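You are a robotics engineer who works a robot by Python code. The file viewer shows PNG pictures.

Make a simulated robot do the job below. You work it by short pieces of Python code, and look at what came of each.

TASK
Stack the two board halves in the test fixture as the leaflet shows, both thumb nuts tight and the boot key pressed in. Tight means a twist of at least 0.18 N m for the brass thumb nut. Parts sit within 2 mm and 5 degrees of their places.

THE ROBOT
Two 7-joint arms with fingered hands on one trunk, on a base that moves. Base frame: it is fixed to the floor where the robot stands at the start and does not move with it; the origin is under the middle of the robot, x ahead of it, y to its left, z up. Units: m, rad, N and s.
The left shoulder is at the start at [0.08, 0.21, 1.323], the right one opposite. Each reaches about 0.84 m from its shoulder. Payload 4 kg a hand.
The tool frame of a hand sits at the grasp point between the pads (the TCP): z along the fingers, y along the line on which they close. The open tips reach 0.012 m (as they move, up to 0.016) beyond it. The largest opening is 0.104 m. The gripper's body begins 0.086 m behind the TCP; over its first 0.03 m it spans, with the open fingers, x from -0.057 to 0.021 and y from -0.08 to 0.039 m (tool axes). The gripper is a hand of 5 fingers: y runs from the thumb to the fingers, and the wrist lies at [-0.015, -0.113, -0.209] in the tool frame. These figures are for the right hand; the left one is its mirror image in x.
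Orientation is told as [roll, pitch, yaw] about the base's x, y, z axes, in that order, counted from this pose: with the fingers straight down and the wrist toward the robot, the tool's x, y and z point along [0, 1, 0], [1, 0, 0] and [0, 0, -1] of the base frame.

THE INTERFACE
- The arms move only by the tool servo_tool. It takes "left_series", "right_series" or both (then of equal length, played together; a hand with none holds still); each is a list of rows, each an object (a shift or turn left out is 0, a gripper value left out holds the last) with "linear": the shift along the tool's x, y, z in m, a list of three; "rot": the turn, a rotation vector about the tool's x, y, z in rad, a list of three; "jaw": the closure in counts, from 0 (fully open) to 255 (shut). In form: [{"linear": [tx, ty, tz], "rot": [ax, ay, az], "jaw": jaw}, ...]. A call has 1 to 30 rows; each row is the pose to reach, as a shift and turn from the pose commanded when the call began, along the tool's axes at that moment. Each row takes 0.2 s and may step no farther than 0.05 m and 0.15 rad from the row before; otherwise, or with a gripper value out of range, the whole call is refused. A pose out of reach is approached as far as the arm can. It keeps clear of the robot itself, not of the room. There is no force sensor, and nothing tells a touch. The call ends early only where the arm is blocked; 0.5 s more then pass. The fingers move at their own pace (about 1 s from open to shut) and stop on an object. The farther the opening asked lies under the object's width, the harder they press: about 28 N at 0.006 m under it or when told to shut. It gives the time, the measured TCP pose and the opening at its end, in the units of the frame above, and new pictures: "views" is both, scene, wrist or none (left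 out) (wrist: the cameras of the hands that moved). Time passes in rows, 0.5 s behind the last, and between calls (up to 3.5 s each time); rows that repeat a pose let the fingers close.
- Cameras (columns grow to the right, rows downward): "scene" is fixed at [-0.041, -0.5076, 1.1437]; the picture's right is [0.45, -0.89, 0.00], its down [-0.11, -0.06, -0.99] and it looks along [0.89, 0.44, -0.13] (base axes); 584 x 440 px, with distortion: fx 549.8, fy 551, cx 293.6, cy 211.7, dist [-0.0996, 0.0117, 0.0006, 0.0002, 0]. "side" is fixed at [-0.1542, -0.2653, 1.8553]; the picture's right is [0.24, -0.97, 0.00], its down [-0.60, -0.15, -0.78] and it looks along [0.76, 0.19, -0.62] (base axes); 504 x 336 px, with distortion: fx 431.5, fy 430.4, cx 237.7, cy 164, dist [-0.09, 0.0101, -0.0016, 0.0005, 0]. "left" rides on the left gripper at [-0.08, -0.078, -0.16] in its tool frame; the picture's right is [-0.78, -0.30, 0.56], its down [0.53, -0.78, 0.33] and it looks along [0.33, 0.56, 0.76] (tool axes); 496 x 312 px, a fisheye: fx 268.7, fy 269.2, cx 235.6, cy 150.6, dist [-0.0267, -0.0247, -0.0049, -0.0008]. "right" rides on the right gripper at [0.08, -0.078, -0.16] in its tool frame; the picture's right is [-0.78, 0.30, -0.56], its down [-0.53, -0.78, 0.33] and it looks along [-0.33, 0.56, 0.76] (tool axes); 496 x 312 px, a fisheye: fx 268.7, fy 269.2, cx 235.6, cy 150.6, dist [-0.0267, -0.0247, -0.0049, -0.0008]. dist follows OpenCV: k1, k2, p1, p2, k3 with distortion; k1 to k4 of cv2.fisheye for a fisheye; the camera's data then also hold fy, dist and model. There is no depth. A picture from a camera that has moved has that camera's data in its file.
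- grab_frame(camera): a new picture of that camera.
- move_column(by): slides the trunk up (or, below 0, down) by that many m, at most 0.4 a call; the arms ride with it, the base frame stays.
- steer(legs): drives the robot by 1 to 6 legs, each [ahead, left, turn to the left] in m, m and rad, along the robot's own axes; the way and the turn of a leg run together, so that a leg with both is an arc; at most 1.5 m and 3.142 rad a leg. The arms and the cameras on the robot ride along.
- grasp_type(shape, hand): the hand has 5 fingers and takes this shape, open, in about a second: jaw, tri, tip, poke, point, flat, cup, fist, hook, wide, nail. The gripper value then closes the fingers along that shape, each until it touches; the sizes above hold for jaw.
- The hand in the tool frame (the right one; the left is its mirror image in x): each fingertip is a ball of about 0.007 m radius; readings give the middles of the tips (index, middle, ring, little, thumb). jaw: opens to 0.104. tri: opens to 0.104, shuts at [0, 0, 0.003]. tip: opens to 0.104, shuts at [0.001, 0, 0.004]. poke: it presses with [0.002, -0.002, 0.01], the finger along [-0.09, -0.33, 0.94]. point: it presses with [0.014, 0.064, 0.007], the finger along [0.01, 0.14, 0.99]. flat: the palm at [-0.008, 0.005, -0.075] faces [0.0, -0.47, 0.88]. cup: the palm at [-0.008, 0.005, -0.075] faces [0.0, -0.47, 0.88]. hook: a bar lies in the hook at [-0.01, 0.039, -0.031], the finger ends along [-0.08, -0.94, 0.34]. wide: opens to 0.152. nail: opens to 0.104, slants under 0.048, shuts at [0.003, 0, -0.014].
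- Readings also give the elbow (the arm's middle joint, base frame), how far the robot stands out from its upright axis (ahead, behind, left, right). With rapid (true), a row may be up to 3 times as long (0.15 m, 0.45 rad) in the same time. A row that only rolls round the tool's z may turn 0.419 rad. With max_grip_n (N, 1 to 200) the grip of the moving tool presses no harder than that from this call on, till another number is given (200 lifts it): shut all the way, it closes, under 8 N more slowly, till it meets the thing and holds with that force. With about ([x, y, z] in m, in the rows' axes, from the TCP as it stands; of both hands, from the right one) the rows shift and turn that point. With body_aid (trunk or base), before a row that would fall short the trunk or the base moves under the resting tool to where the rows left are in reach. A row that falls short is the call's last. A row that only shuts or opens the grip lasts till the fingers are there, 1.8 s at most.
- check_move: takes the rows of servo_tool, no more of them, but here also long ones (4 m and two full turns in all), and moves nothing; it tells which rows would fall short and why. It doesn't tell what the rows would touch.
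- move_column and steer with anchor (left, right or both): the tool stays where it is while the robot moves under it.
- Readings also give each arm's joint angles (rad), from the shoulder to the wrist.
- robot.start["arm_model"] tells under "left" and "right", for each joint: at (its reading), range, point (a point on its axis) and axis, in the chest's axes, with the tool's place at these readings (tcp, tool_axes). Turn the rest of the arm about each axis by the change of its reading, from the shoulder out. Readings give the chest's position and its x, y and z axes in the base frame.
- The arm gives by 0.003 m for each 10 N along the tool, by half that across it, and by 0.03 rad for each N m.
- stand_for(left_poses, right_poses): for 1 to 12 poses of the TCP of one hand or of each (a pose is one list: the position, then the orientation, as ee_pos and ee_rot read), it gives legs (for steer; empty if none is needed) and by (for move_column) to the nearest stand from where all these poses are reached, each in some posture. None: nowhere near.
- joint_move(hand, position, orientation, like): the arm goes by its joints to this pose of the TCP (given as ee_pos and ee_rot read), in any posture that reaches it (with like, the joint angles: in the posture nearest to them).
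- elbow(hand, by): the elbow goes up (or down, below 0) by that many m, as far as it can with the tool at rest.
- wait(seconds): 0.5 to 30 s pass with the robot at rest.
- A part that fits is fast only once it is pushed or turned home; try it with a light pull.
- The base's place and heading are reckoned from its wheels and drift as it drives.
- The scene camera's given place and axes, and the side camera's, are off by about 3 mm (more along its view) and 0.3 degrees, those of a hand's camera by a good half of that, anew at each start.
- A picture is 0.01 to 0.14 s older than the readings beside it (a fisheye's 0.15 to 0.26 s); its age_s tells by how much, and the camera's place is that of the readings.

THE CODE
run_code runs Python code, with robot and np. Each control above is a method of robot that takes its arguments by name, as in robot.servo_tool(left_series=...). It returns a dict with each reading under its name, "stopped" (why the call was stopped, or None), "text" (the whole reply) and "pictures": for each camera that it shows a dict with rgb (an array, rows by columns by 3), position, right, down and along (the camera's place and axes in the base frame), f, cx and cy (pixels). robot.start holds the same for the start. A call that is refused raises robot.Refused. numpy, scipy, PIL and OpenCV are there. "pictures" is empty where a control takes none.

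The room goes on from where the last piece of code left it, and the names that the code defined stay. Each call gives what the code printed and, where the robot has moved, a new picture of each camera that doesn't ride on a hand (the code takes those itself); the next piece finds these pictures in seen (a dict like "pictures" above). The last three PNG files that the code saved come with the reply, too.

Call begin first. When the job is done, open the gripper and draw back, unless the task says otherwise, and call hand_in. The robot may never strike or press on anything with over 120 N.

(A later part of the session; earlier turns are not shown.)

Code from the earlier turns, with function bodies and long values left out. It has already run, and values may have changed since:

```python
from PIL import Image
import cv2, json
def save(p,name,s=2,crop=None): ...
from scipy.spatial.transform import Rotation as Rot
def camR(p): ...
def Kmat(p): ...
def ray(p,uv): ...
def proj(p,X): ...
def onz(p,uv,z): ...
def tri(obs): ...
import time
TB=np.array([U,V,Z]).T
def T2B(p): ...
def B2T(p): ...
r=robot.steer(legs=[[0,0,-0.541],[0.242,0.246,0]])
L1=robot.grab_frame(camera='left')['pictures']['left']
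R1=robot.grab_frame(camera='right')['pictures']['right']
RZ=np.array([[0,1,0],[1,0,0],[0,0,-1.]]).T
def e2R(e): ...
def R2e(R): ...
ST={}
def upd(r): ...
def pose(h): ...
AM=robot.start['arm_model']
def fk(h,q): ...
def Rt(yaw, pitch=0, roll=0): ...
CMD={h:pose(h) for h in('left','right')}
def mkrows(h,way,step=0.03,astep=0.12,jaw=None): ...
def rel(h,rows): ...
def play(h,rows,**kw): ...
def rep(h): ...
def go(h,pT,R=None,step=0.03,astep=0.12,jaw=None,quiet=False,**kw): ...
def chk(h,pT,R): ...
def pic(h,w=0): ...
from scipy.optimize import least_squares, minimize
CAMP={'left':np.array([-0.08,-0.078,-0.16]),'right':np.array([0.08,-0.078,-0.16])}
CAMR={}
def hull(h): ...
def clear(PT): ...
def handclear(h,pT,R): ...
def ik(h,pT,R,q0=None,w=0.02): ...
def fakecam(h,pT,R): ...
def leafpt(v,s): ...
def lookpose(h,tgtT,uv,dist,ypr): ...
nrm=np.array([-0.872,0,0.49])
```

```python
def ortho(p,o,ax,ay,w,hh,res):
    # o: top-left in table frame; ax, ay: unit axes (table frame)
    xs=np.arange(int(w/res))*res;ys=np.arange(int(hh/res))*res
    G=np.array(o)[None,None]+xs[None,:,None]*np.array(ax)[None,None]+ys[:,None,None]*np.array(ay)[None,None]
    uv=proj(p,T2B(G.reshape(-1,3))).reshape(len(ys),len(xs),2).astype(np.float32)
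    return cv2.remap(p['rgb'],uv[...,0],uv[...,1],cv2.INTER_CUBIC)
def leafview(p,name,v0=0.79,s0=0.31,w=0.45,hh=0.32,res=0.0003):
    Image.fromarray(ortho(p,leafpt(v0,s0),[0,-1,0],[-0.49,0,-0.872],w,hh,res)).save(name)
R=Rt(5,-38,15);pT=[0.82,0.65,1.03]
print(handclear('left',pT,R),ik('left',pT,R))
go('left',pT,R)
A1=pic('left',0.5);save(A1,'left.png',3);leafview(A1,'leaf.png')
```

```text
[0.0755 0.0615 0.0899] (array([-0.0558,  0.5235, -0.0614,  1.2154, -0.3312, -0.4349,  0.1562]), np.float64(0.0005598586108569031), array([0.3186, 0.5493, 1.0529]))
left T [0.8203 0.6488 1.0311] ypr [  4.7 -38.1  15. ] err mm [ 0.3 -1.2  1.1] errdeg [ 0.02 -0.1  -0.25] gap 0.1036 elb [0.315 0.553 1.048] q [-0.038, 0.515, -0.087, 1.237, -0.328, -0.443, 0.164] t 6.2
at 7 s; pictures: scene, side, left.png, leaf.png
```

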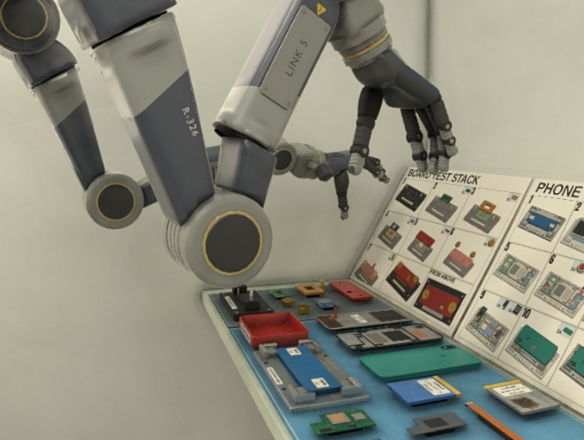

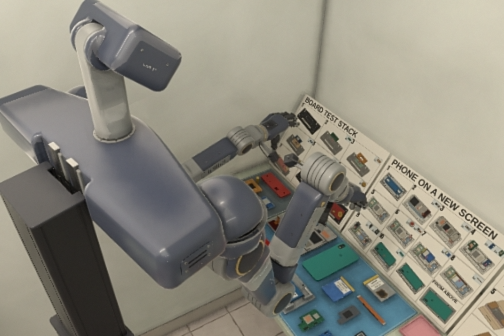

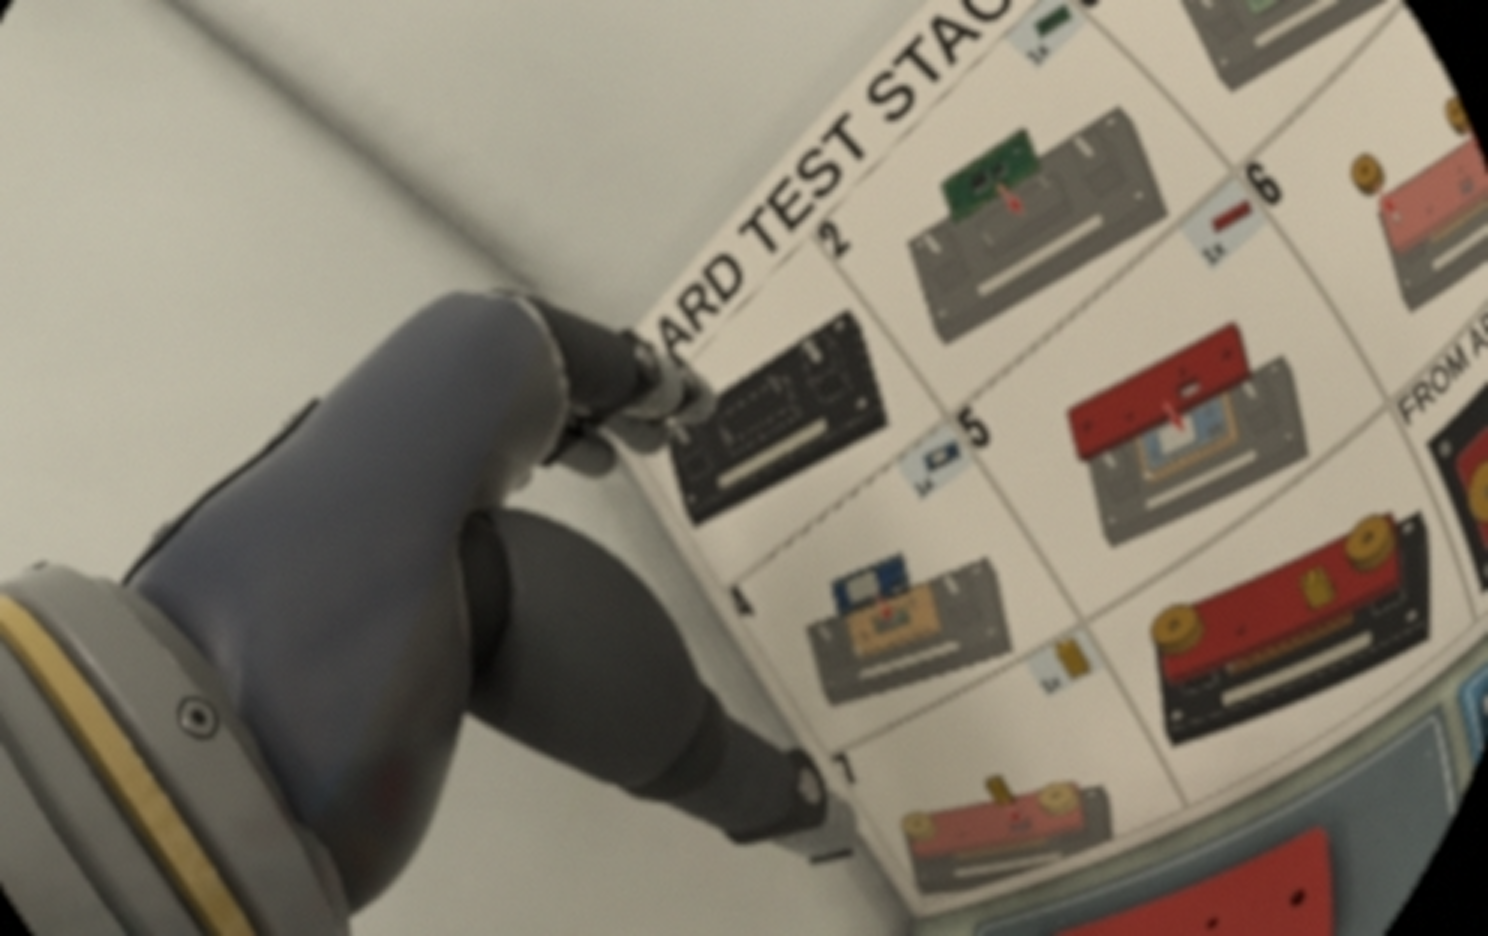

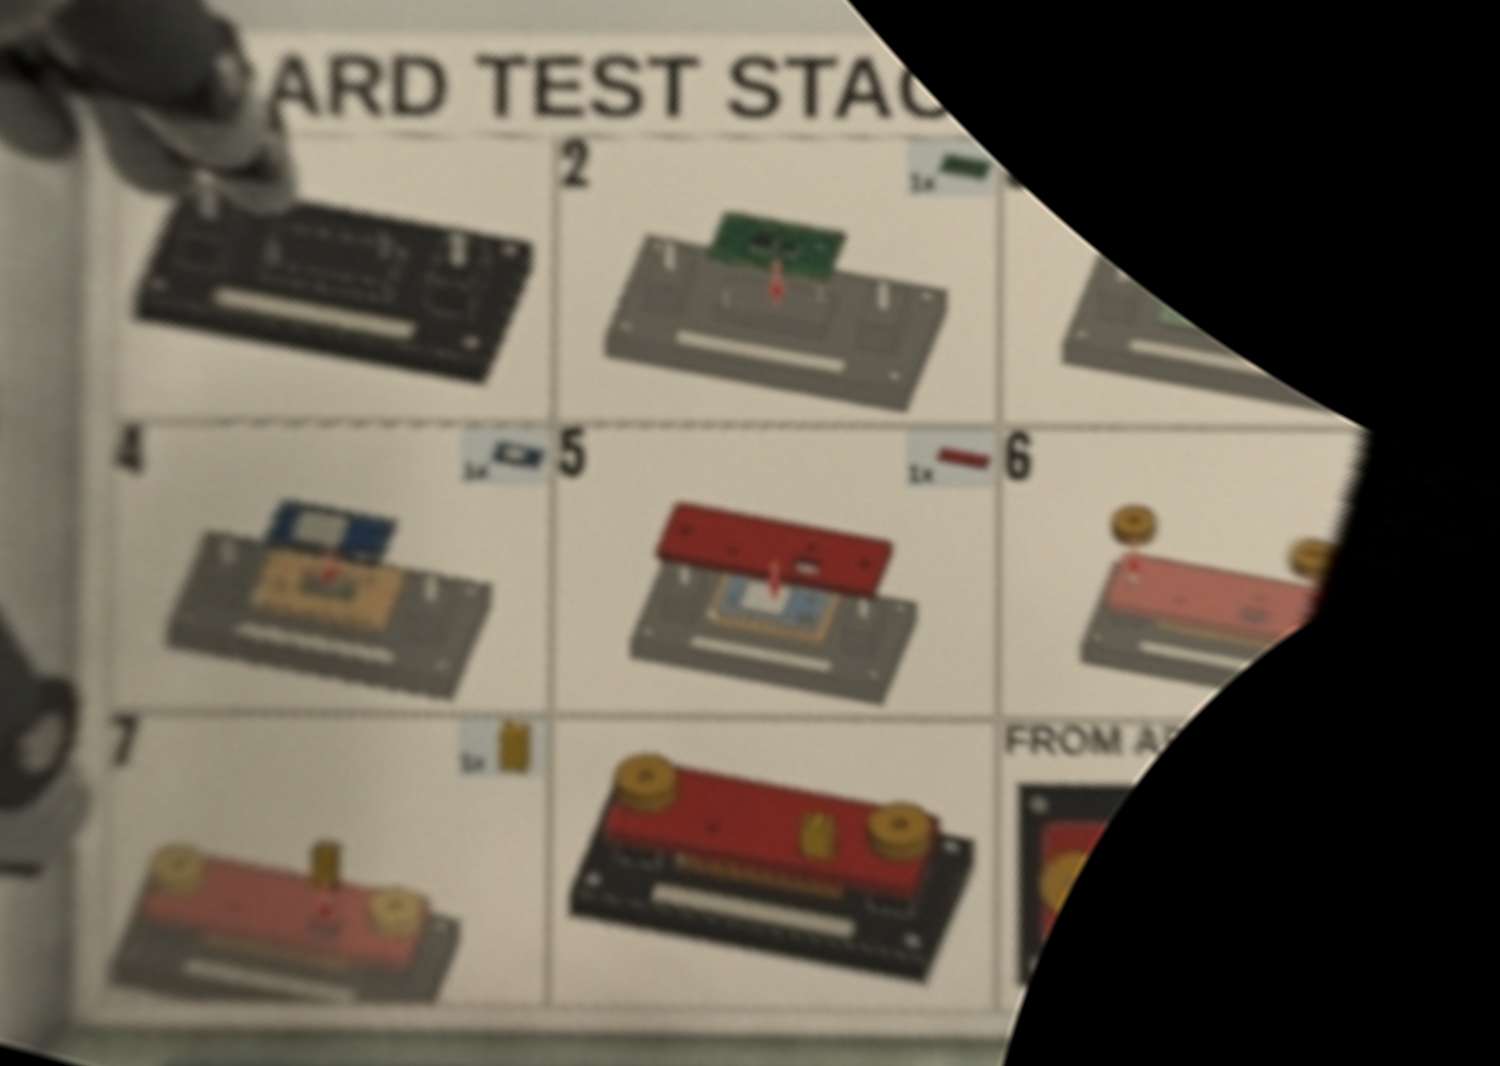

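```python
go('left',[0.60,0.66,1.08],Rt(5,0,0))
R=Rt(20,-40,-15);pT=[0.80,0.42,1.03]
print(handclear('right',pT,R),ik('right',pT,R))
chk('right',pT,R)
```

```text
left T [0.5975 0.6601 1.0809] ypr [ 4.9 -0.1  0.3] err mm [-2.5  0.1  0.9] errdeg [ 0.35 -0.03 -0.08] gap 0.1036 elb [0.31  0.589 1.056] q [0.246, 0.541, -0.065, 1.862, 0.248, -1.775, -0.229] t 9.3
[0.1016 0.2533 0.0884] (array([-0.2531,  0.4158, -0.3429,  1.3592, -0.9543, -0.8123,  0.8987]), np.float64(0.0010247291864609682), array([0.3911, 0.1604, 1.0415]))
every row is in reach
right fingertips at the last pose, as now bent (base frame): [[0.901, -0.299, 1.065], [0.893, -0.314, 1.069], [0.881, -0.325, 1.075], [0.863, -0.327, 1.091], [0.817, -0.264, 0.992]]
at 9 s; pictures: scene, side
```

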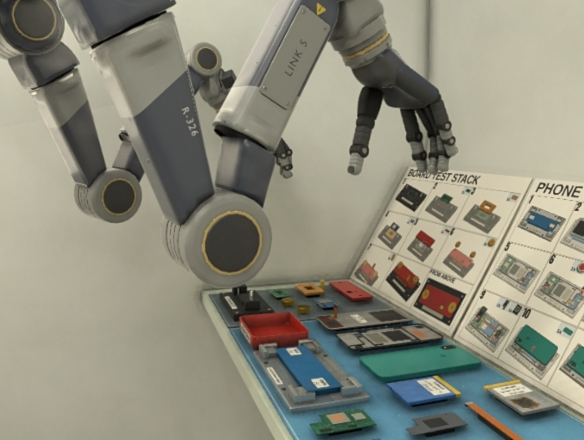

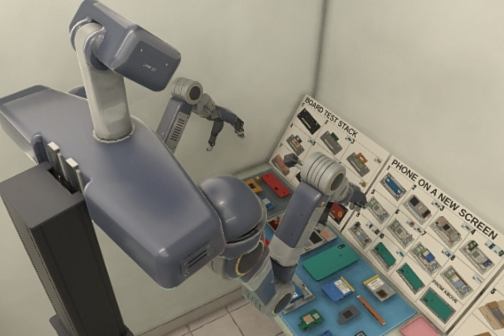

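```python
R=Rt(15,-40,-15);pT=[0.85,0.41,1.04]
print(handclear('right',pT,R),ik('right',pT,R))
go('right',pT,R)
def avgpic(h,n=4,w=0.5):
    p=pic(h,w);acc=[p['rgb'].astype(np.float32)]
    for i in range(n-1): acc.append(robot.grab_frame(camera=h)['pictures'][h]['rgb'].astype(np.float32))
    p['diff']=np.abs(acc[0]-acc[-1]).mean()
    p['rgbf']=np.mean(acc,0);p['rgb']=np.clip(p['rgbf']+.5,0,255).astype(np.uint8);return p
A2=avgpic('right');print(A2['diff']);save(A2,'right.png',3);leafview(A2,'leaf.png')
```

```text
[0.0643 0.2481 0.0984] (array([-0.2075,  0.5665, -0.3743,  1.1901, -0.9464, -0.8448,  0.9652]), np.float64(0.001006818905686722), array([0.4302, 0.1742, 1.0605]))
right T [0.8494 0.4102 1.0406] ypr [ 15.1 -39.8 -15.1] err mm [-0.6  0.2  0.6] errdeg [-0.15  0.2  -0.02] gap 0.1038 elb [0.415 0.188 1.056] q [-0.328, 0.539, -0.173, 1.215, -1.0, -0.799, 0.895] t 12.5
4.7126713
at 13 s; pictures: scene, side, right.png, leaf.png
```

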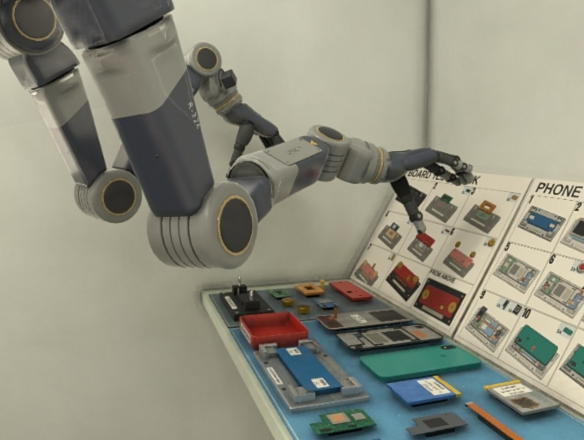

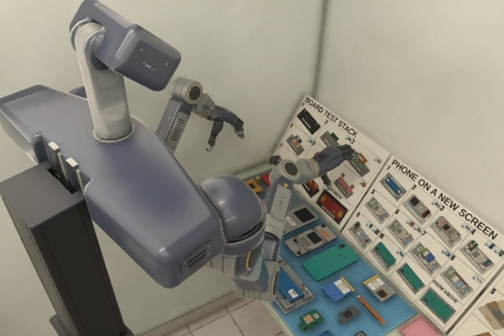

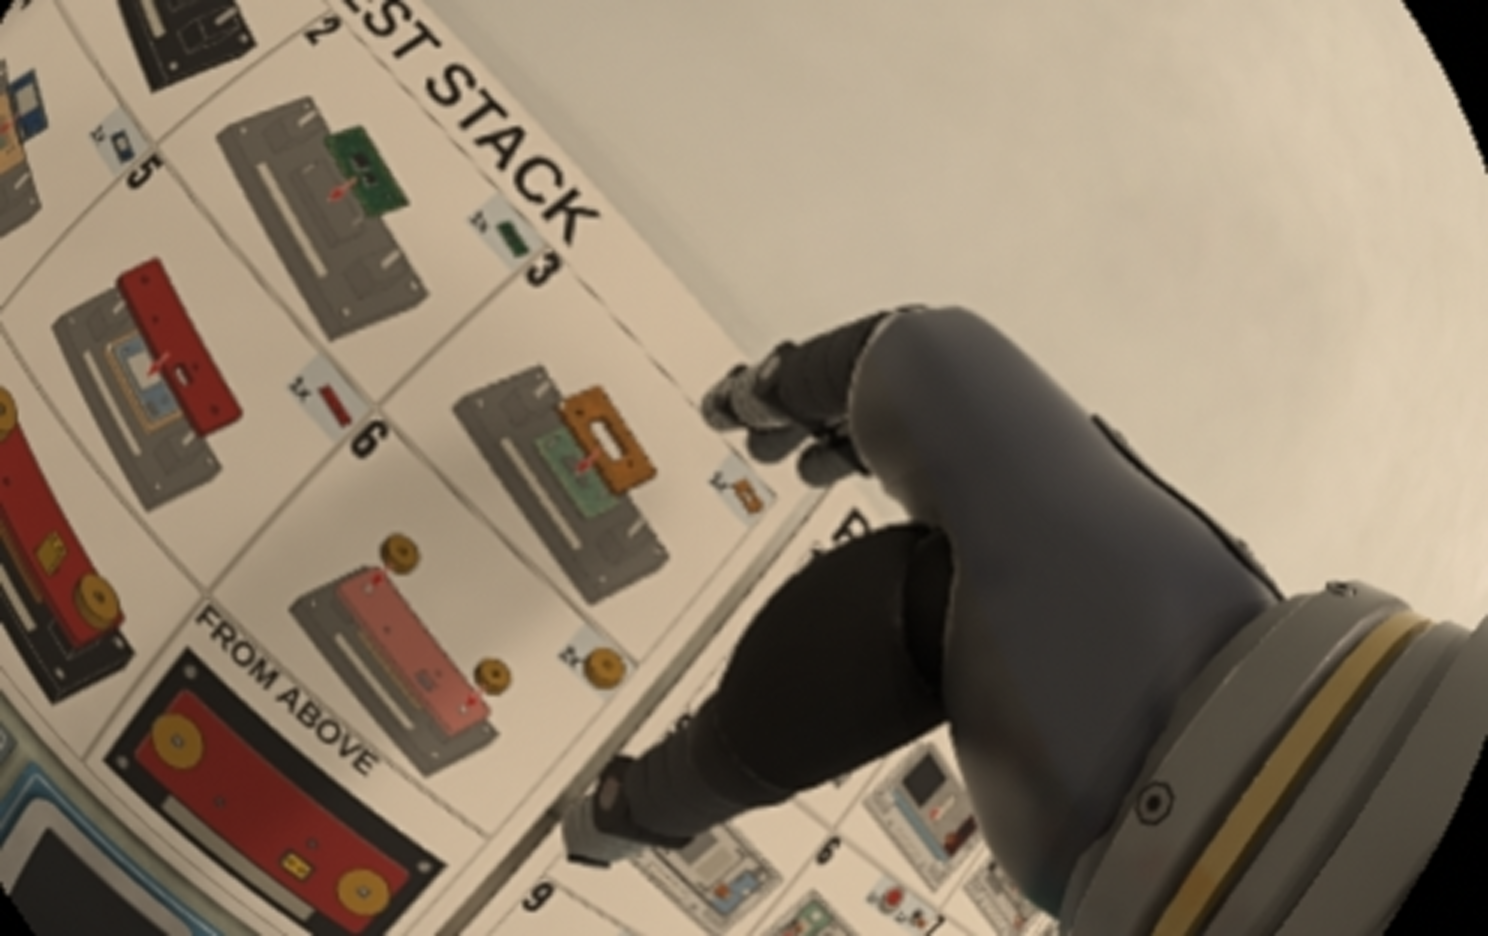

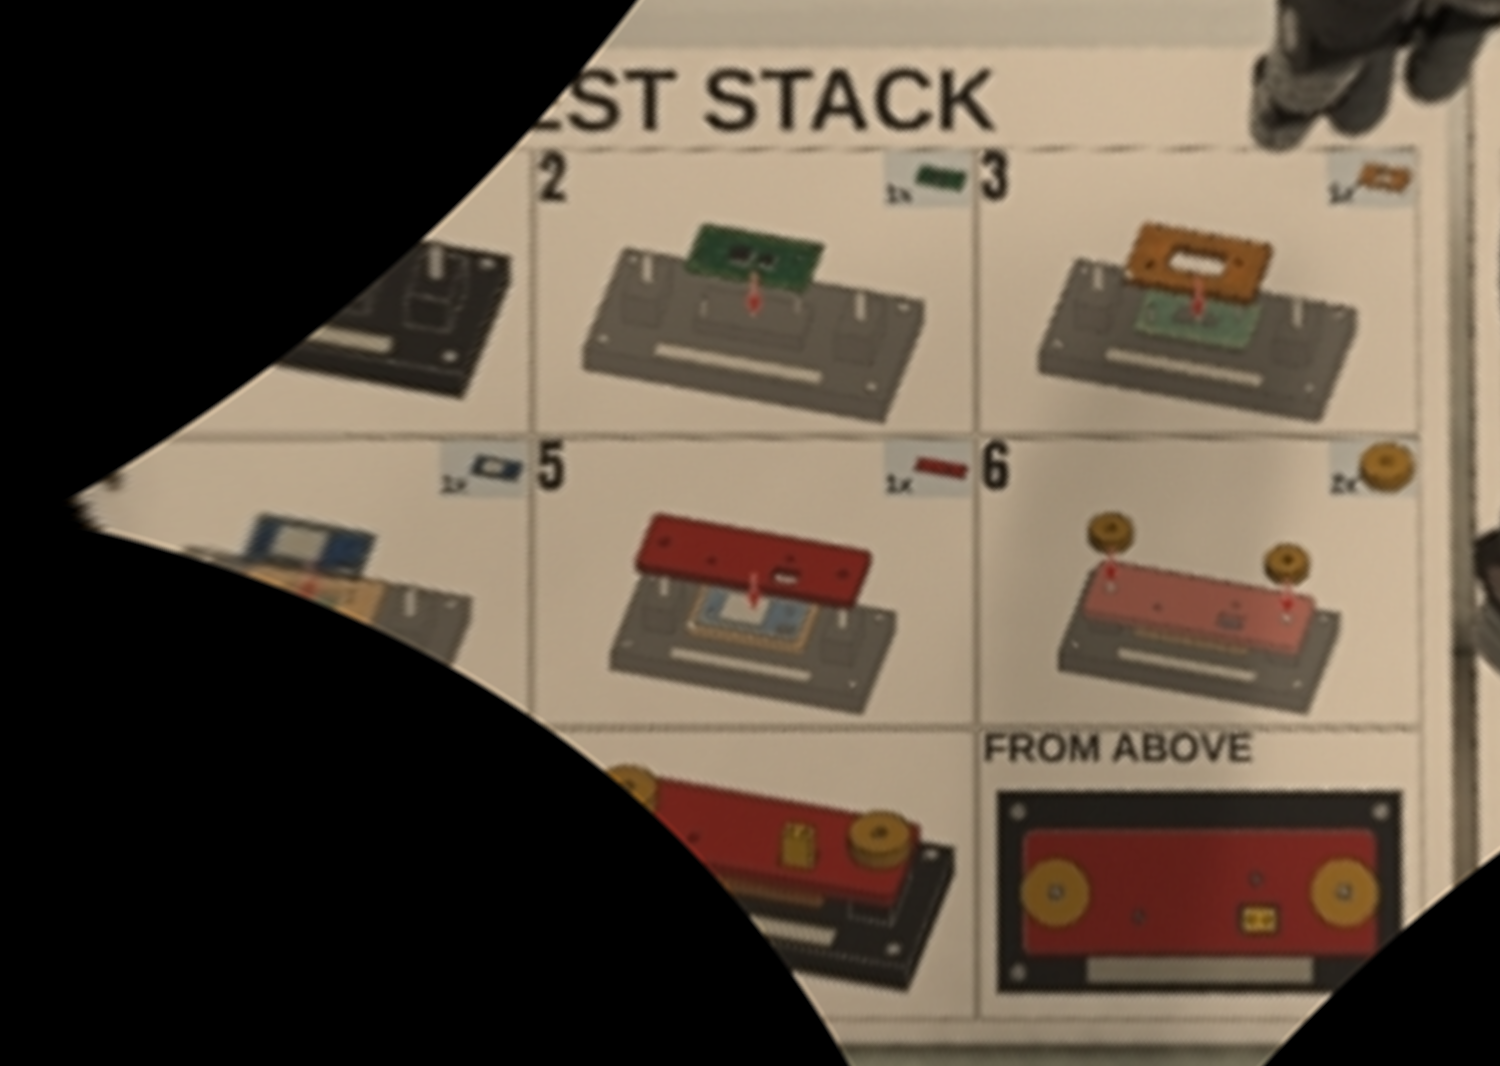

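```python
go('left',[0.62,0.68,1.33],Rt(0,-50,0))
go('right',[0.70,0.45,1.03],Rt(45,0,0))
R=Rt(50,0,0);pT=[0.66,0.58,0.94]
print(handclear('right',pT,R),ik('right',pT,R))
go('right',pT,R)
B=[avgpic('right')]
save(B[-1],'right.png',3)
def top(p,name,z,u1=0.84,v1=0.76,w=0.28,hh=0.36,res=0.0003,gain=1.0):
    im=ortho(p,[u1,v1,z],[0,-1,0],[-1,0,0],w,hh,res)
    im=np.clip(im*gain,0,255).astype(np.uint8)
    if name: Image.fromarray(im).save(name)
    return im
top(B[-1],'top.png',0.835);
```

```text
left T [0.618  0.6812 1.332 ] ypr [  0. -50.   0.] err mm [-2.   1.2  2. ] errdeg [-0.    0.04  0.05] gap 0.1036 elb [0.352 0.619 1.086] q [0.307, 0.75, 0.187, 2.098, 0.691, -1.468, -0.291] t 15.4
right T [0.6995 0.45   1.0323] ypr [45.  -0.4 -0.2] err mm [-0.5 -0.   2.3] errdeg [ 0.12 -0.45  0.03] gap 0.1038 elb [0.438 0.194 1.068] q [-0.278, 0.634, -0.141, 1.489, 0.145, -1.463, -0.075] t 17.5
[0.1307 0.1229 0.044 ] (array([-0.5155,  0.7207, -0.2075,  1.0168,  0.0824, -1.0812,  0.0923]), np.float64(0.0001972295716099743), array([0.4313, 0.2423, 1.0836]))
right T [0.6584 0.581  0.9408] ypr [50.1  0.   0.1] err mm [-1.6  1.   0.8] errdeg [0.04 0.04 0.13] gap 0.1038 elb [0.429 0.237 1.084] q [-0.513, 0.714, -0.22, 1.033, 0.084, -1.087, 0.101] t 19.2
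at 20 s; pictures: scene, side, right.png, top.png
```

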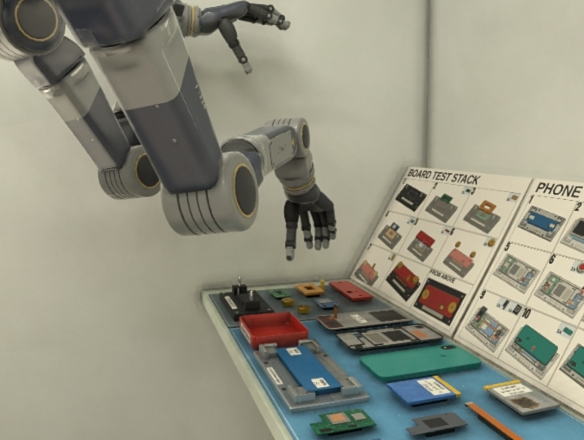

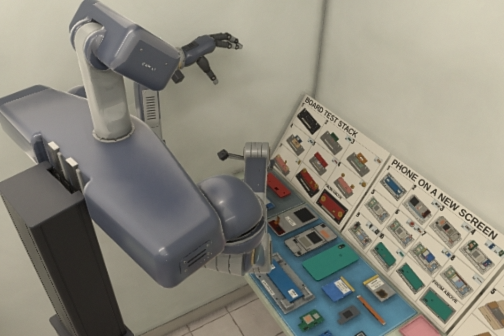

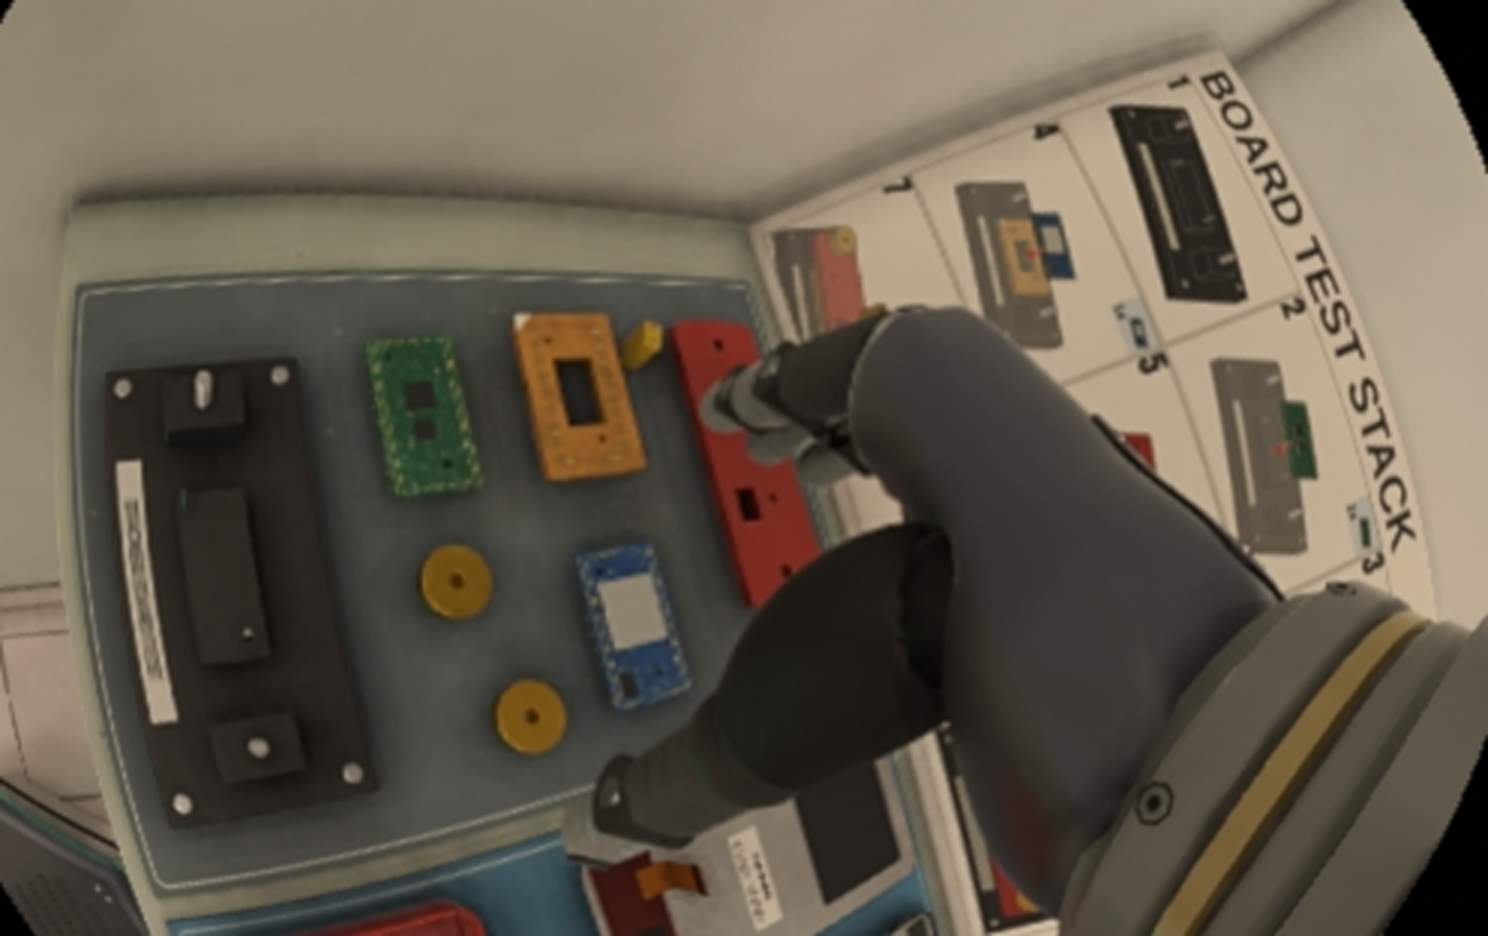

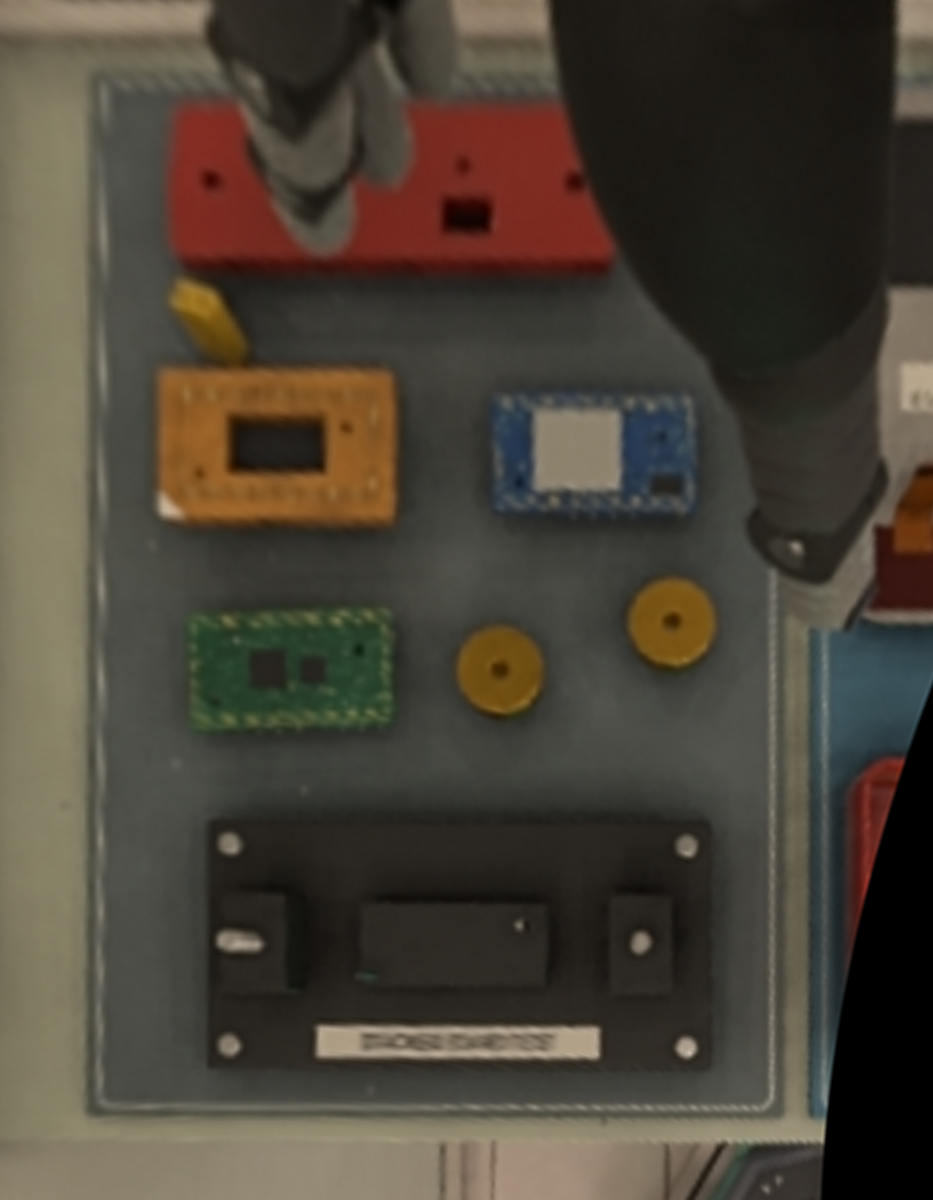

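```python
def armpts(h,q):
    p,R,pts=fk(h,q);S,E,W=B2T(pts[1]),B2T(pts[3]),B2T(pts[5])
    P=[np.r_[S+(E-S)*t,0.07] for t in(.3,.6,1)]+[np.r_[E+(W-E)*t,0.055] for t in(.25,.5,.75,1)]
    s=-1 if h=='left' else 1
    for x in[[-0.015,-0.06,-0.14,0.05],[0.08,-0.078,-0.16,0.035],[0.04,-0.09,-0.18,0.02],[-0.015,-0.01,-0.09,0.05],[-0.015,0.04,-0.05,0.035],[-0.015,0.04,-0.01,0.035],[0,-0.045,-0.05,0.02],[0,-0.04,-0.005,0.02]]:
        P.append(np.r_[B2T(p+R@np.array([s*x[0],x[1],x[2]])),x[3]])
    return np.array(P)
def armgap(ql,qr):
    A=armpts('left',ql);Bq=armpts('right',qr)
    return (np.linalg.norm(A[:,None,:3]-Bq[None,:,:3],axis=2)-A[:,None,3]-Bq[None,:,3]).min()
def floorz(P):
    # highest thing on the table near these points
    u,v=P[:,0],P[:,1]
    z=np.where(u<0.47,0.70,0.862)
    return np.where((u>0.5)&(u<0.62)&(v>0.53),0.882,z)
def roomgap(P):
    c=clear(P[:,:3]);c[:,2]=P[:,2]-floorz(P);return (c-P[:,3:4]).min(0)
def campose(h,C,T,uv,spin):
    d=T2B(np.array(T)-C);d/=np.linalg.norm(d)
    c=fakecam(h,[0,0,0],np.eye(3));dt=ray(c,uv)
    R1_=Rot.align_vectors([d],[dt])[0].as_matrix()
    R=Rot.from_rotvec(d*spin).as_matrix()@R1_
    return B2T(T2B(C)-R@CAMP[h]),R
def plancam(h,C,T,uvs=((120,150),(70,150),(170,90),(120,220),(230,60)),ql=None,n=3,mind=0.02,verbose=True):
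    out=[];C=np.array(C,float);q0=np.array(ST[h+'_joint angles']);rg=np.array(AM[h]['range'])
    for uv in uvs:
        for spin in np.radians(np.arange(0,360,15)):
            pT,R=campose(h,C,T,uv,spin)
            H=hull(h);P=np.c_[B2T(T2B(pT)+H[:,:3]@R.T),H[:,3]]
            g=roomgap(P).min()
            if g<mind: continue
            W=B2T(T2B(pT)+R@np.array([0,-0.113,-0.209]));S=B2T(fk(h,q0)[2][1])
            if np.linalg.norm(W-S)>0.585: continue
            q,e,el=ik(h,pT,R,q0)
            if e>0.01: continue
            ga=roomgap(armpts(h,q)[:7]).min()
            other='left' if h=='right' else 'right'
            qo=ST[other+'_joint angles'] if ql is None else ql
            ag=armgap(qo,q) if h=='right' else armgap(q,qo)
            if ga<mind or ag<0.02: continue
            cost=np.linalg.norm(q-q0)+np.hypot(uv[0]-235,uv[1]-150)/200-5*min(g,0.05)-5*min(ag,0.06)
            out.append((cost,pT,R,q,uv,g,ga,ag))
    out.sort(key=lambda x:x[0])
    if verbose:
      for o in out[:n]: print(round(o[0],2),o[1],np.degrees(Rot.from_matrix(TB.T@o[2]@RZ.T).as_euler('xyz'))[::-1].round(0),o[3].round(2),o[4],np.round(o[5:],3))
    return out
FX=np.array([0.557,0.624,0.85])
t0=time.time()
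for C in([0.557,0.60,0.97],[0.47,0.60,0.90],[0.52,0.53,0.92],[0.62,0.54,0.92]):
    print(C);plancam('right',C,FX)
print(time.time()-t0)
```

```text
[0.557, 0.6, 0.97]
[0.47, 0.6, 0.9]
2.02 [0.6552 0.657  0.9234] [ 84.  -5. -69.] [-0.69  0.78 -0.93  0.57 -0.94 -0.82  0.6 ] (70, 150) [0.03  0.163 0.023]
[0.52, 0.53, 0.92]
[0.62, 0.54, 0.92]
0.6131694316864014
at 20 s; pictures: none, as the robot has not moved
```

```python
upd(robot.grasp_type(shape='fist',hand='right'))
print(ST['right_fingertips'])
def hull(h):
    s=-1 if h=='left' else 1
    if ST[h+'_shape']=='fist': P=[[s*x,y,z,0.0] for x in(-0.058,0.028) for y in(-0.052,0.041) for z in(-0.1,-0.012)]
    else: P=[[s*x,y,z,0.0] for x in(-0.058,0.024) for y in(-0.068,0.074) for z in(-0.1,0.011)]
    P+=[[s*-0.015,-0.113,-0.209,0.055],[s*0.08,-0.078,-0.16,0.03],[s*-0.015,-0.06,-0.14,0.045]]
    return np.array(P)
UVS=((120,150),(60,150),(170,90),(120,220),(230,60),(100,60),(170,270),(330,45),(200,150),(90,250))
for C in([0.557,0.60,0.98],[0.47,0.60,0.90],[0.45,0.62,0.92],[0.52,0.53,0.93],[0.62,0.54,0.93],[0.557,0.48,0.93]):
    print(C);plancam('right',C,FX,UVS,mind=0.015)
B.append(avgpic('right'));save(B[-1],'right.png',2)
```

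```text
[[0.0061, -0.0049, -0.0518], [-0.0103, -0.007, -0.055], [-0.0243, -0.0098, -0.0566], [-0.0361, -0.01, -0.0603], [0.0305, 0.0308, -0.0205]]
[0.557, 0.6, 0.98]
[0.47, 0.6, 0.9]
2.07 [0.6541 0.6571 0.9307] [ 84.  -6. -70.] [-0.68  0.78 -0.96  0.58 -0.98 -0.84  0.64] (60, 150) [0.041 0.166 0.023]
2.17 [0.6612 0.6266 0.9285] [ 76. -18. -65.] [-0.62  0.71 -0.97  0.66 -1.06 -0.95  0.9 ] (60, 150) [0.031 0.184 0.038]
2.32 [0.6642 0.5967 0.9193] [ 65. -29. -57.] [-0.59  0.66 -0.97  0.69 -1.11 -1.06  1.16] (60, 150) [0.017 0.2   0.053]
[0.45, 0.62, 0.92]
[0.52, 0.53, 0.93]
1.61 [0.6625 0.6624 0.9138] [109.  -3. -57.] [-0.36  0.7  -0.88  0.82 -0.1  -0.24 -0.47] (100, 60) [0.032 0.117 0.112]
1.79 [0.6408 0.6832 0.9283] [118.   5. -65.] [-0.35  0.75 -1.05  0.84 -0.13 -0.23 -0.54] (100, 60) [0.022 0.123 0.092]
1.93 [0.6138 0.701  0.9367] [126.  15. -72.] [-0.34  0.8  -1.22  0.85 -0.17 -0.22 -0.59] (100, 60) [0.022 0.124 0.073]
[0.62, 0.54, 0.93]
2.84 [0.4597 0.6513 0.9297] [-158.   43.  -87.] [-0.79  0.73  0.5   0.62  0.77 -1.54  2.23] (100, 60) [0.023 0.108 0.082]
3.0 [0.4435 0.6154 0.8947] [-135.   36.  -67.] [-0.76  0.83  0.42  0.48  0.53 -1.67  2.34] (60, 150) [0.018 0.12  0.093]
3.21 [0.4801 0.6758 0.9393] [-164.   32.  -83.] [-0.33  0.96 -1.32  0.52 -0.8   1.11 -0.67] (100, 60) [0.018 0.117 0.074]
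[0.557, 0.48, 0.93]
2.27 [0.6097 0.6655 0.9601] [140.   0. -73.] [-0.02  0.81 -1.42  0.97 -0.46  0.24 -0.15] (100, 60) [0.038 0.118 0.112]
2.35 [0.5777 0.6702 0.9686] [147.  11. -81.] [-0.01  0.79 -1.45  1.03 -0.55  0.24 -0.32] (100, 60) [0.038 0.119 0.085]
2.46 [0.5444 0.6707 0.9695] [152.  22. -88.] [ 0.01  0.78 -1.5   1.09 -0.63  0.25 -0.49] (100, 60) [0.038 0.116 0.065]
at 22 s; pictures: scene, side, right.png
```

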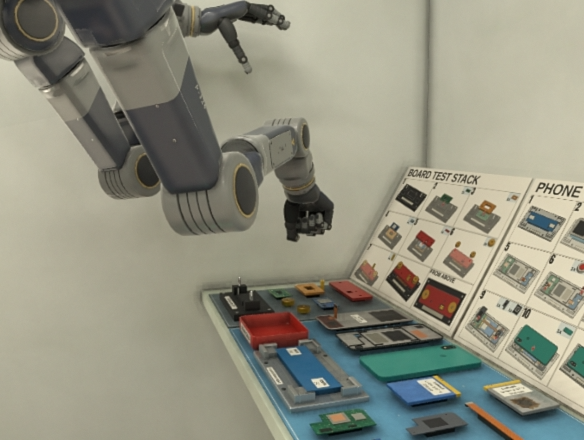

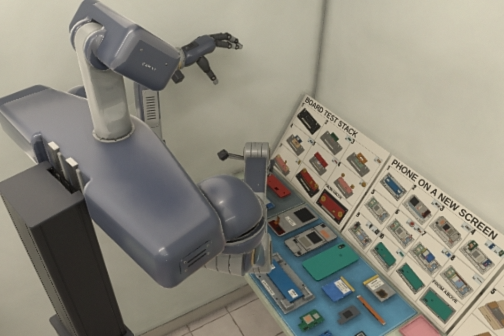

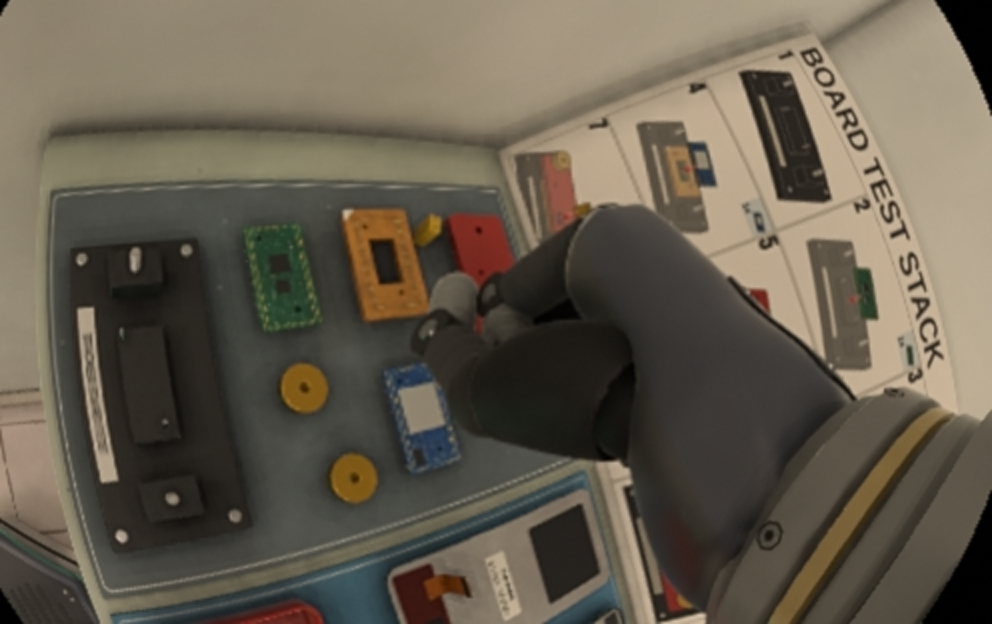

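```python
def hull(h):
    s=-1 if h=='left' else 1
    if ST[h+'_shape']=='fist': P=[[s*x,y,z,0.0] for x in(-0.058,0.038) for y in(-0.052,0.041) for z in(-0.1,-0.012)]
    else: P=[[s*x,y,z,0.0] for x in(-0.058,0.024) for y in(-0.068,0.074) for z in(-0.1,0.011)]
    P+=[[s*-0.015,-0.113,-0.209,0.055],[s*0.08,-0.078,-0.16,0.03],[s*-0.015,-0.06,-0.14,0.045]]
    return np.array(P)
def pathcheck(h,rows):
    q=np.array(ST[h+'_joint angles']);other='left' if h=='right' else 'right';qo=ST[other+'_joint angles']
    g=np.full(3,9.);ga=np.full(3,9.);ag=9;em=0
    for p,R,_ in rows:
        H=hull(h);P=np.c_[B2T(p+H[:,:3]@R.T),H[:,3]];g=np.minimum(g,roomgap(P))
        q,e,el=ik(h,B2T(p),R,q);em=max(em,e)
        ga=np.minimum(ga,roomgap(armpts(h,q)[:7]));ag=min(ag,armgap(qo,q) if h=='right' else armgap(q,qo))
    return g,ga,ag,em,q
def sgo(h,pT,R=None,m=0.012,via=None,**kw):
    R=CMD[h][1] if R is None else R
    way=[(T2B(a),b) for a,b in(via or [])]+[(T2B(pT),R)]
    rows=mkrows(h,way,kw.pop('step',0.03),kw.pop('astep',0.12))
    g,ga,ag,em,q=pathcheck(h,rows)
    if min(g.min(),ga.min(),ag)<m or em>0.02:
        print('NOT MOVED',g,ga,ag,em,q);raise RuntimeError('path')
    r=play(h,rows,**kw);rep(h);return r
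o=plancam('right',[0.52,0.53,0.94],FX,UVS,mind=0.015)[0]
sgo('right',o[1],o[2],via=[([0.66,0.6,0.99],Rt(70,0,-25))])
B.append(avgpic('right'));save(B[-1],'right.png',3)
```

```text
3.14 [0.6274 0.692  0.9224] [120. -16. -50.] [-0.66  0.63 -0.03  0.75  1.23 -0.46 -2.22] (60, 150) [0.025 0.114 0.135]
3.56 [0.4866 0.7154 0.889 ] [172.  37. -62.] [-0.63  0.67 -0.59  0.81  0.91 -0.7  -2.67] (60, 150) [0.016 0.13  0.037]
right T [0.6268 0.6917 0.9236] ypr [120.1 -16.2 -50.1] err mm [-0.5 -0.3  1.2] errdeg [-0.14 -0.14  0.03] gap 0.0 elb [0.476 0.207 1.098] q [-0.302, 0.754, -0.991, 0.761, 1.89, -0.185, -2.204] t 25.8
at 26 s; pictures: scene, side, right.png
```

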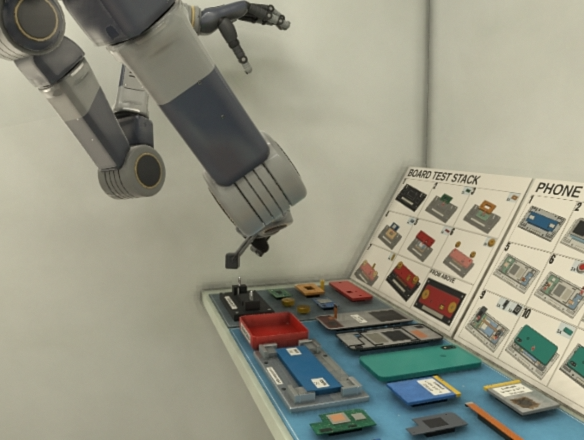

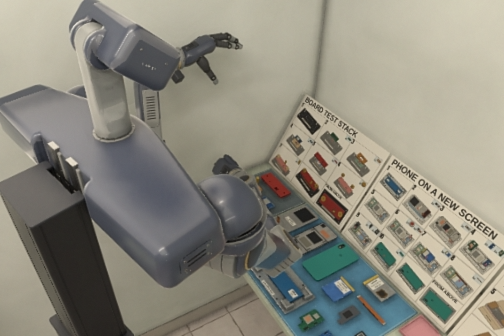

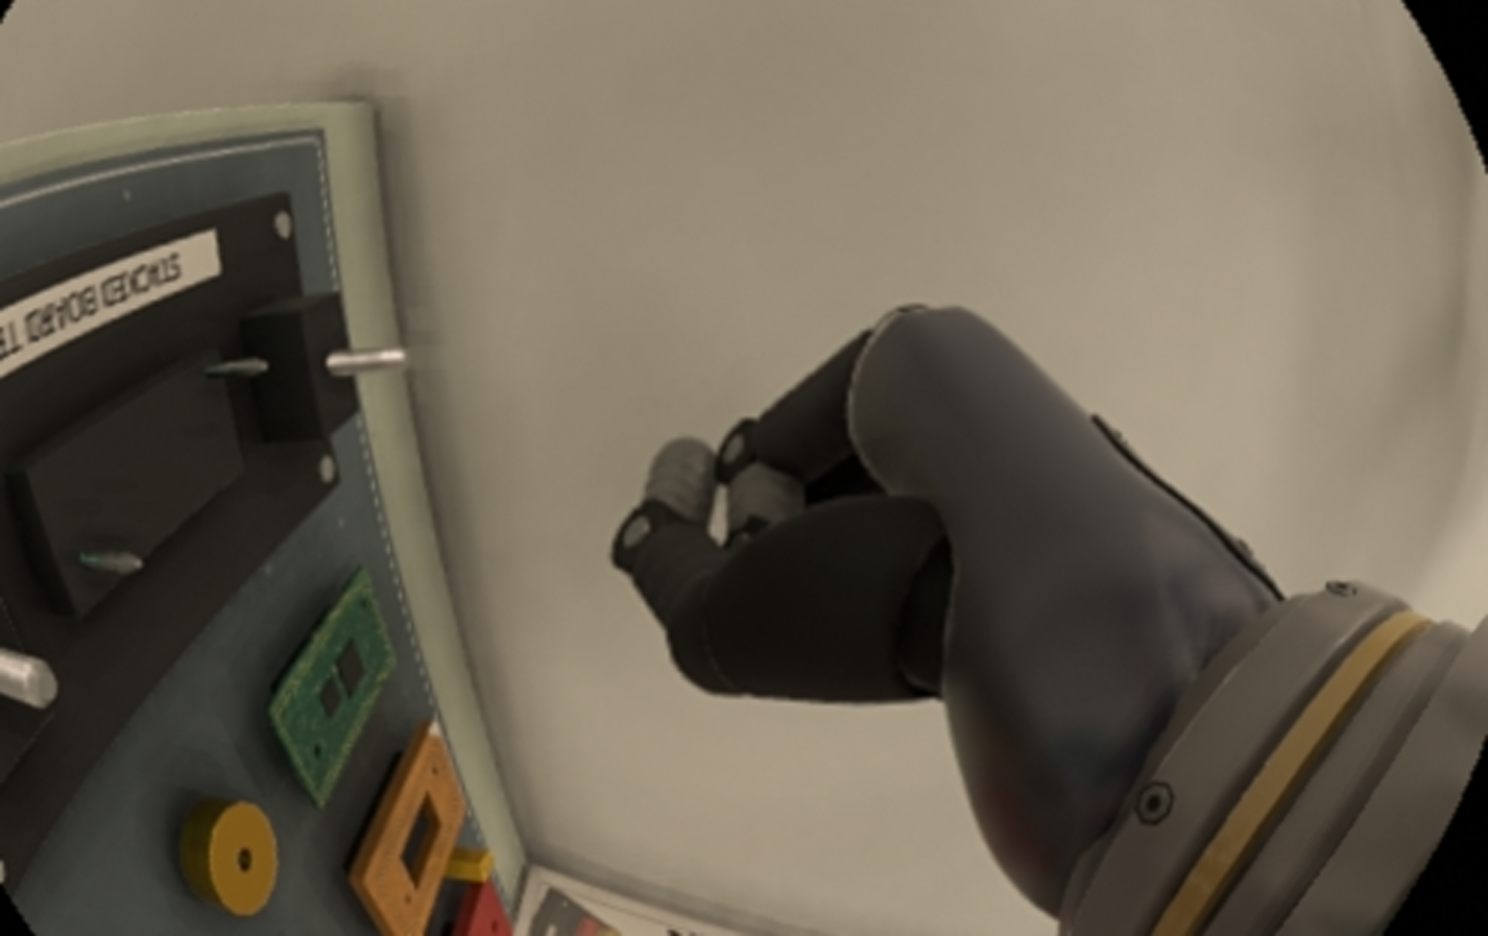

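```python
def sheet(ps,name,cols=3,s=1):
    ims=[cv2.resize(p['rgb'] if isinstance(p,dict) else p,None,fx=s,fy=s,interpolation=cv2.INTER_CUBIC) for p in ps]
    H=max(i.shape[0] for i in ims);W=max(i.shape[1] for i in ims)
    rows=(len(ims)+cols-1)//cols;o=np.zeros((rows*H,cols*W,3),np.uint8)
    for k,i in enumerate(ims): o[k//cols*H:k//cols*H+i.shape[0],k%cols*W:k%cols*W+i.shape[1]]=i
    Image.fromarray(o).save(name)
n0=len(B)
for pT,ypr in [([0.64,0.62,0.94],(105,-5,-40)),([0.66,0.62,0.93],(85,0,-25)),([0.70,0.62,0.93],(70,0,-35)),([0.63,0.62,0.91],(60,0,0)),([0.72,0.62,0.91],(60,0,0)),([0.76,0.60,0.91],(45,-5,-10)),([0.70,0.52,0.91],(15,0,0)),([0.62,0.52,0.91],(15,0,0)),([0.56,0.58,0.91],(90,0,0))]:
    try:
        sgo('right',pT,Rt(*ypr));B.append(avgpic('right'))
    except RuntimeError: pass
sheet(B[n0:],'sheet.png')
```

```text
right T [0.6391 0.6184 0.9398] ypr [105.   -4.9 -40. ] err mm [-0.9 -1.6 -0.2] errdeg [-0.11 -0.08 -0.05] gap 0.0959 elb [0.444 0.179 1.068] q [-0.251, 0.611, -0.75, 1.145, 0.377, -0.634, -0.853] t 28.5
right T [0.6583 0.6203 0.9314] ypr [ 84.9   0.2 -25. ] err mm [-1.7  0.3  1.4] errdeg [-0.23  0.04 -0.1 ] gap 0.0959 elb [0.46  0.235 1.102] q [-0.431, 0.785, -0.599, 0.92, 0.239, -0.862, -0.414] t 31.0
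right T [0.6999 0.6192 0.9335] ypr [ 70.    0.1 -35.2] err mm [-0.1 -0.8  3.5] errdeg [-0.13 -0.2   0.01] gap 0.0959 elb [0.459 0.265 1.117] q [-0.546, 0.864, -0.614, 0.731, -0.185, -0.857, 0.033] t 32.6
right T [0.6294 0.619  0.9114] ypr [60.  0.  0.] err mm [-0.6 -1.   1.4] errdeg [ 0.    0.   -0.02] gap 0.0959 elb [0.443 0.249 1.096] q [-0.511, 0.771, -0.389, 0.86, 0.255, -0.946, 0.023] t 34.9
right T [0.7207 0.6188 0.9111] ypr [60.  0.  0.] err mm [ 0.7 -1.2  1.1] errdeg [-0.   -0.   -0.02] gap 0.0959 elb [0.485 0.281 1.154] q [-0.487, 1.037, -0.318, 0.38, 0.435, -0.766, -0.258] t 36.9
right T [0.7592 0.5992 0.9113] ypr [44.7 -5.2 -9.9] err mm [-0.8 -0.8  1.3] errdeg [ 0.21 -0.09 -0.25] gap 0.0959 elb [0.479 0.273 1.141] q [-0.489, 0.983, -0.456, 0.461, -0.005, -0.721, 0.319] t 38.5
right T [0.6984 0.5192 0.9128] ypr [15.1 -0.3 -0.2] err mm [-1.6 -0.8  2.8] errdeg [-0.09 -0.32  0.12] gap 0.0959 elb [0.438 0.219 1.075] q [-0.421, 0.672, -0.391, 1.025, -0.225, -1.189, 0.822] t 40.9
right T [0.6178 0.5203 0.9111] ypr [15.3 -0.2  0.1] err mm [-2.2  0.3  1.1] errdeg [ 0.17 -0.19  0.29] gap 0.0959 elb [0.403 0.198 1.054] q [-0.476, 0.525, -0.469, 1.257, -0.288, -1.333, 0.946] t 42.4
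right T [0.5594 0.5796 0.9091] ypr [89.8 -0.1 -0.1] err mm [-0.6 -0.4 -0.9] errdeg [ 0.11 -0.11 -0.23] gap 0.0959 elb [0.443 0.197 1.07 ] q [-0.319, 0.637, -0.579, 1.122, 0.642, -1.096, -0.531] t 46.2
at 47 s; pictures: scene, side, sheet.png
```

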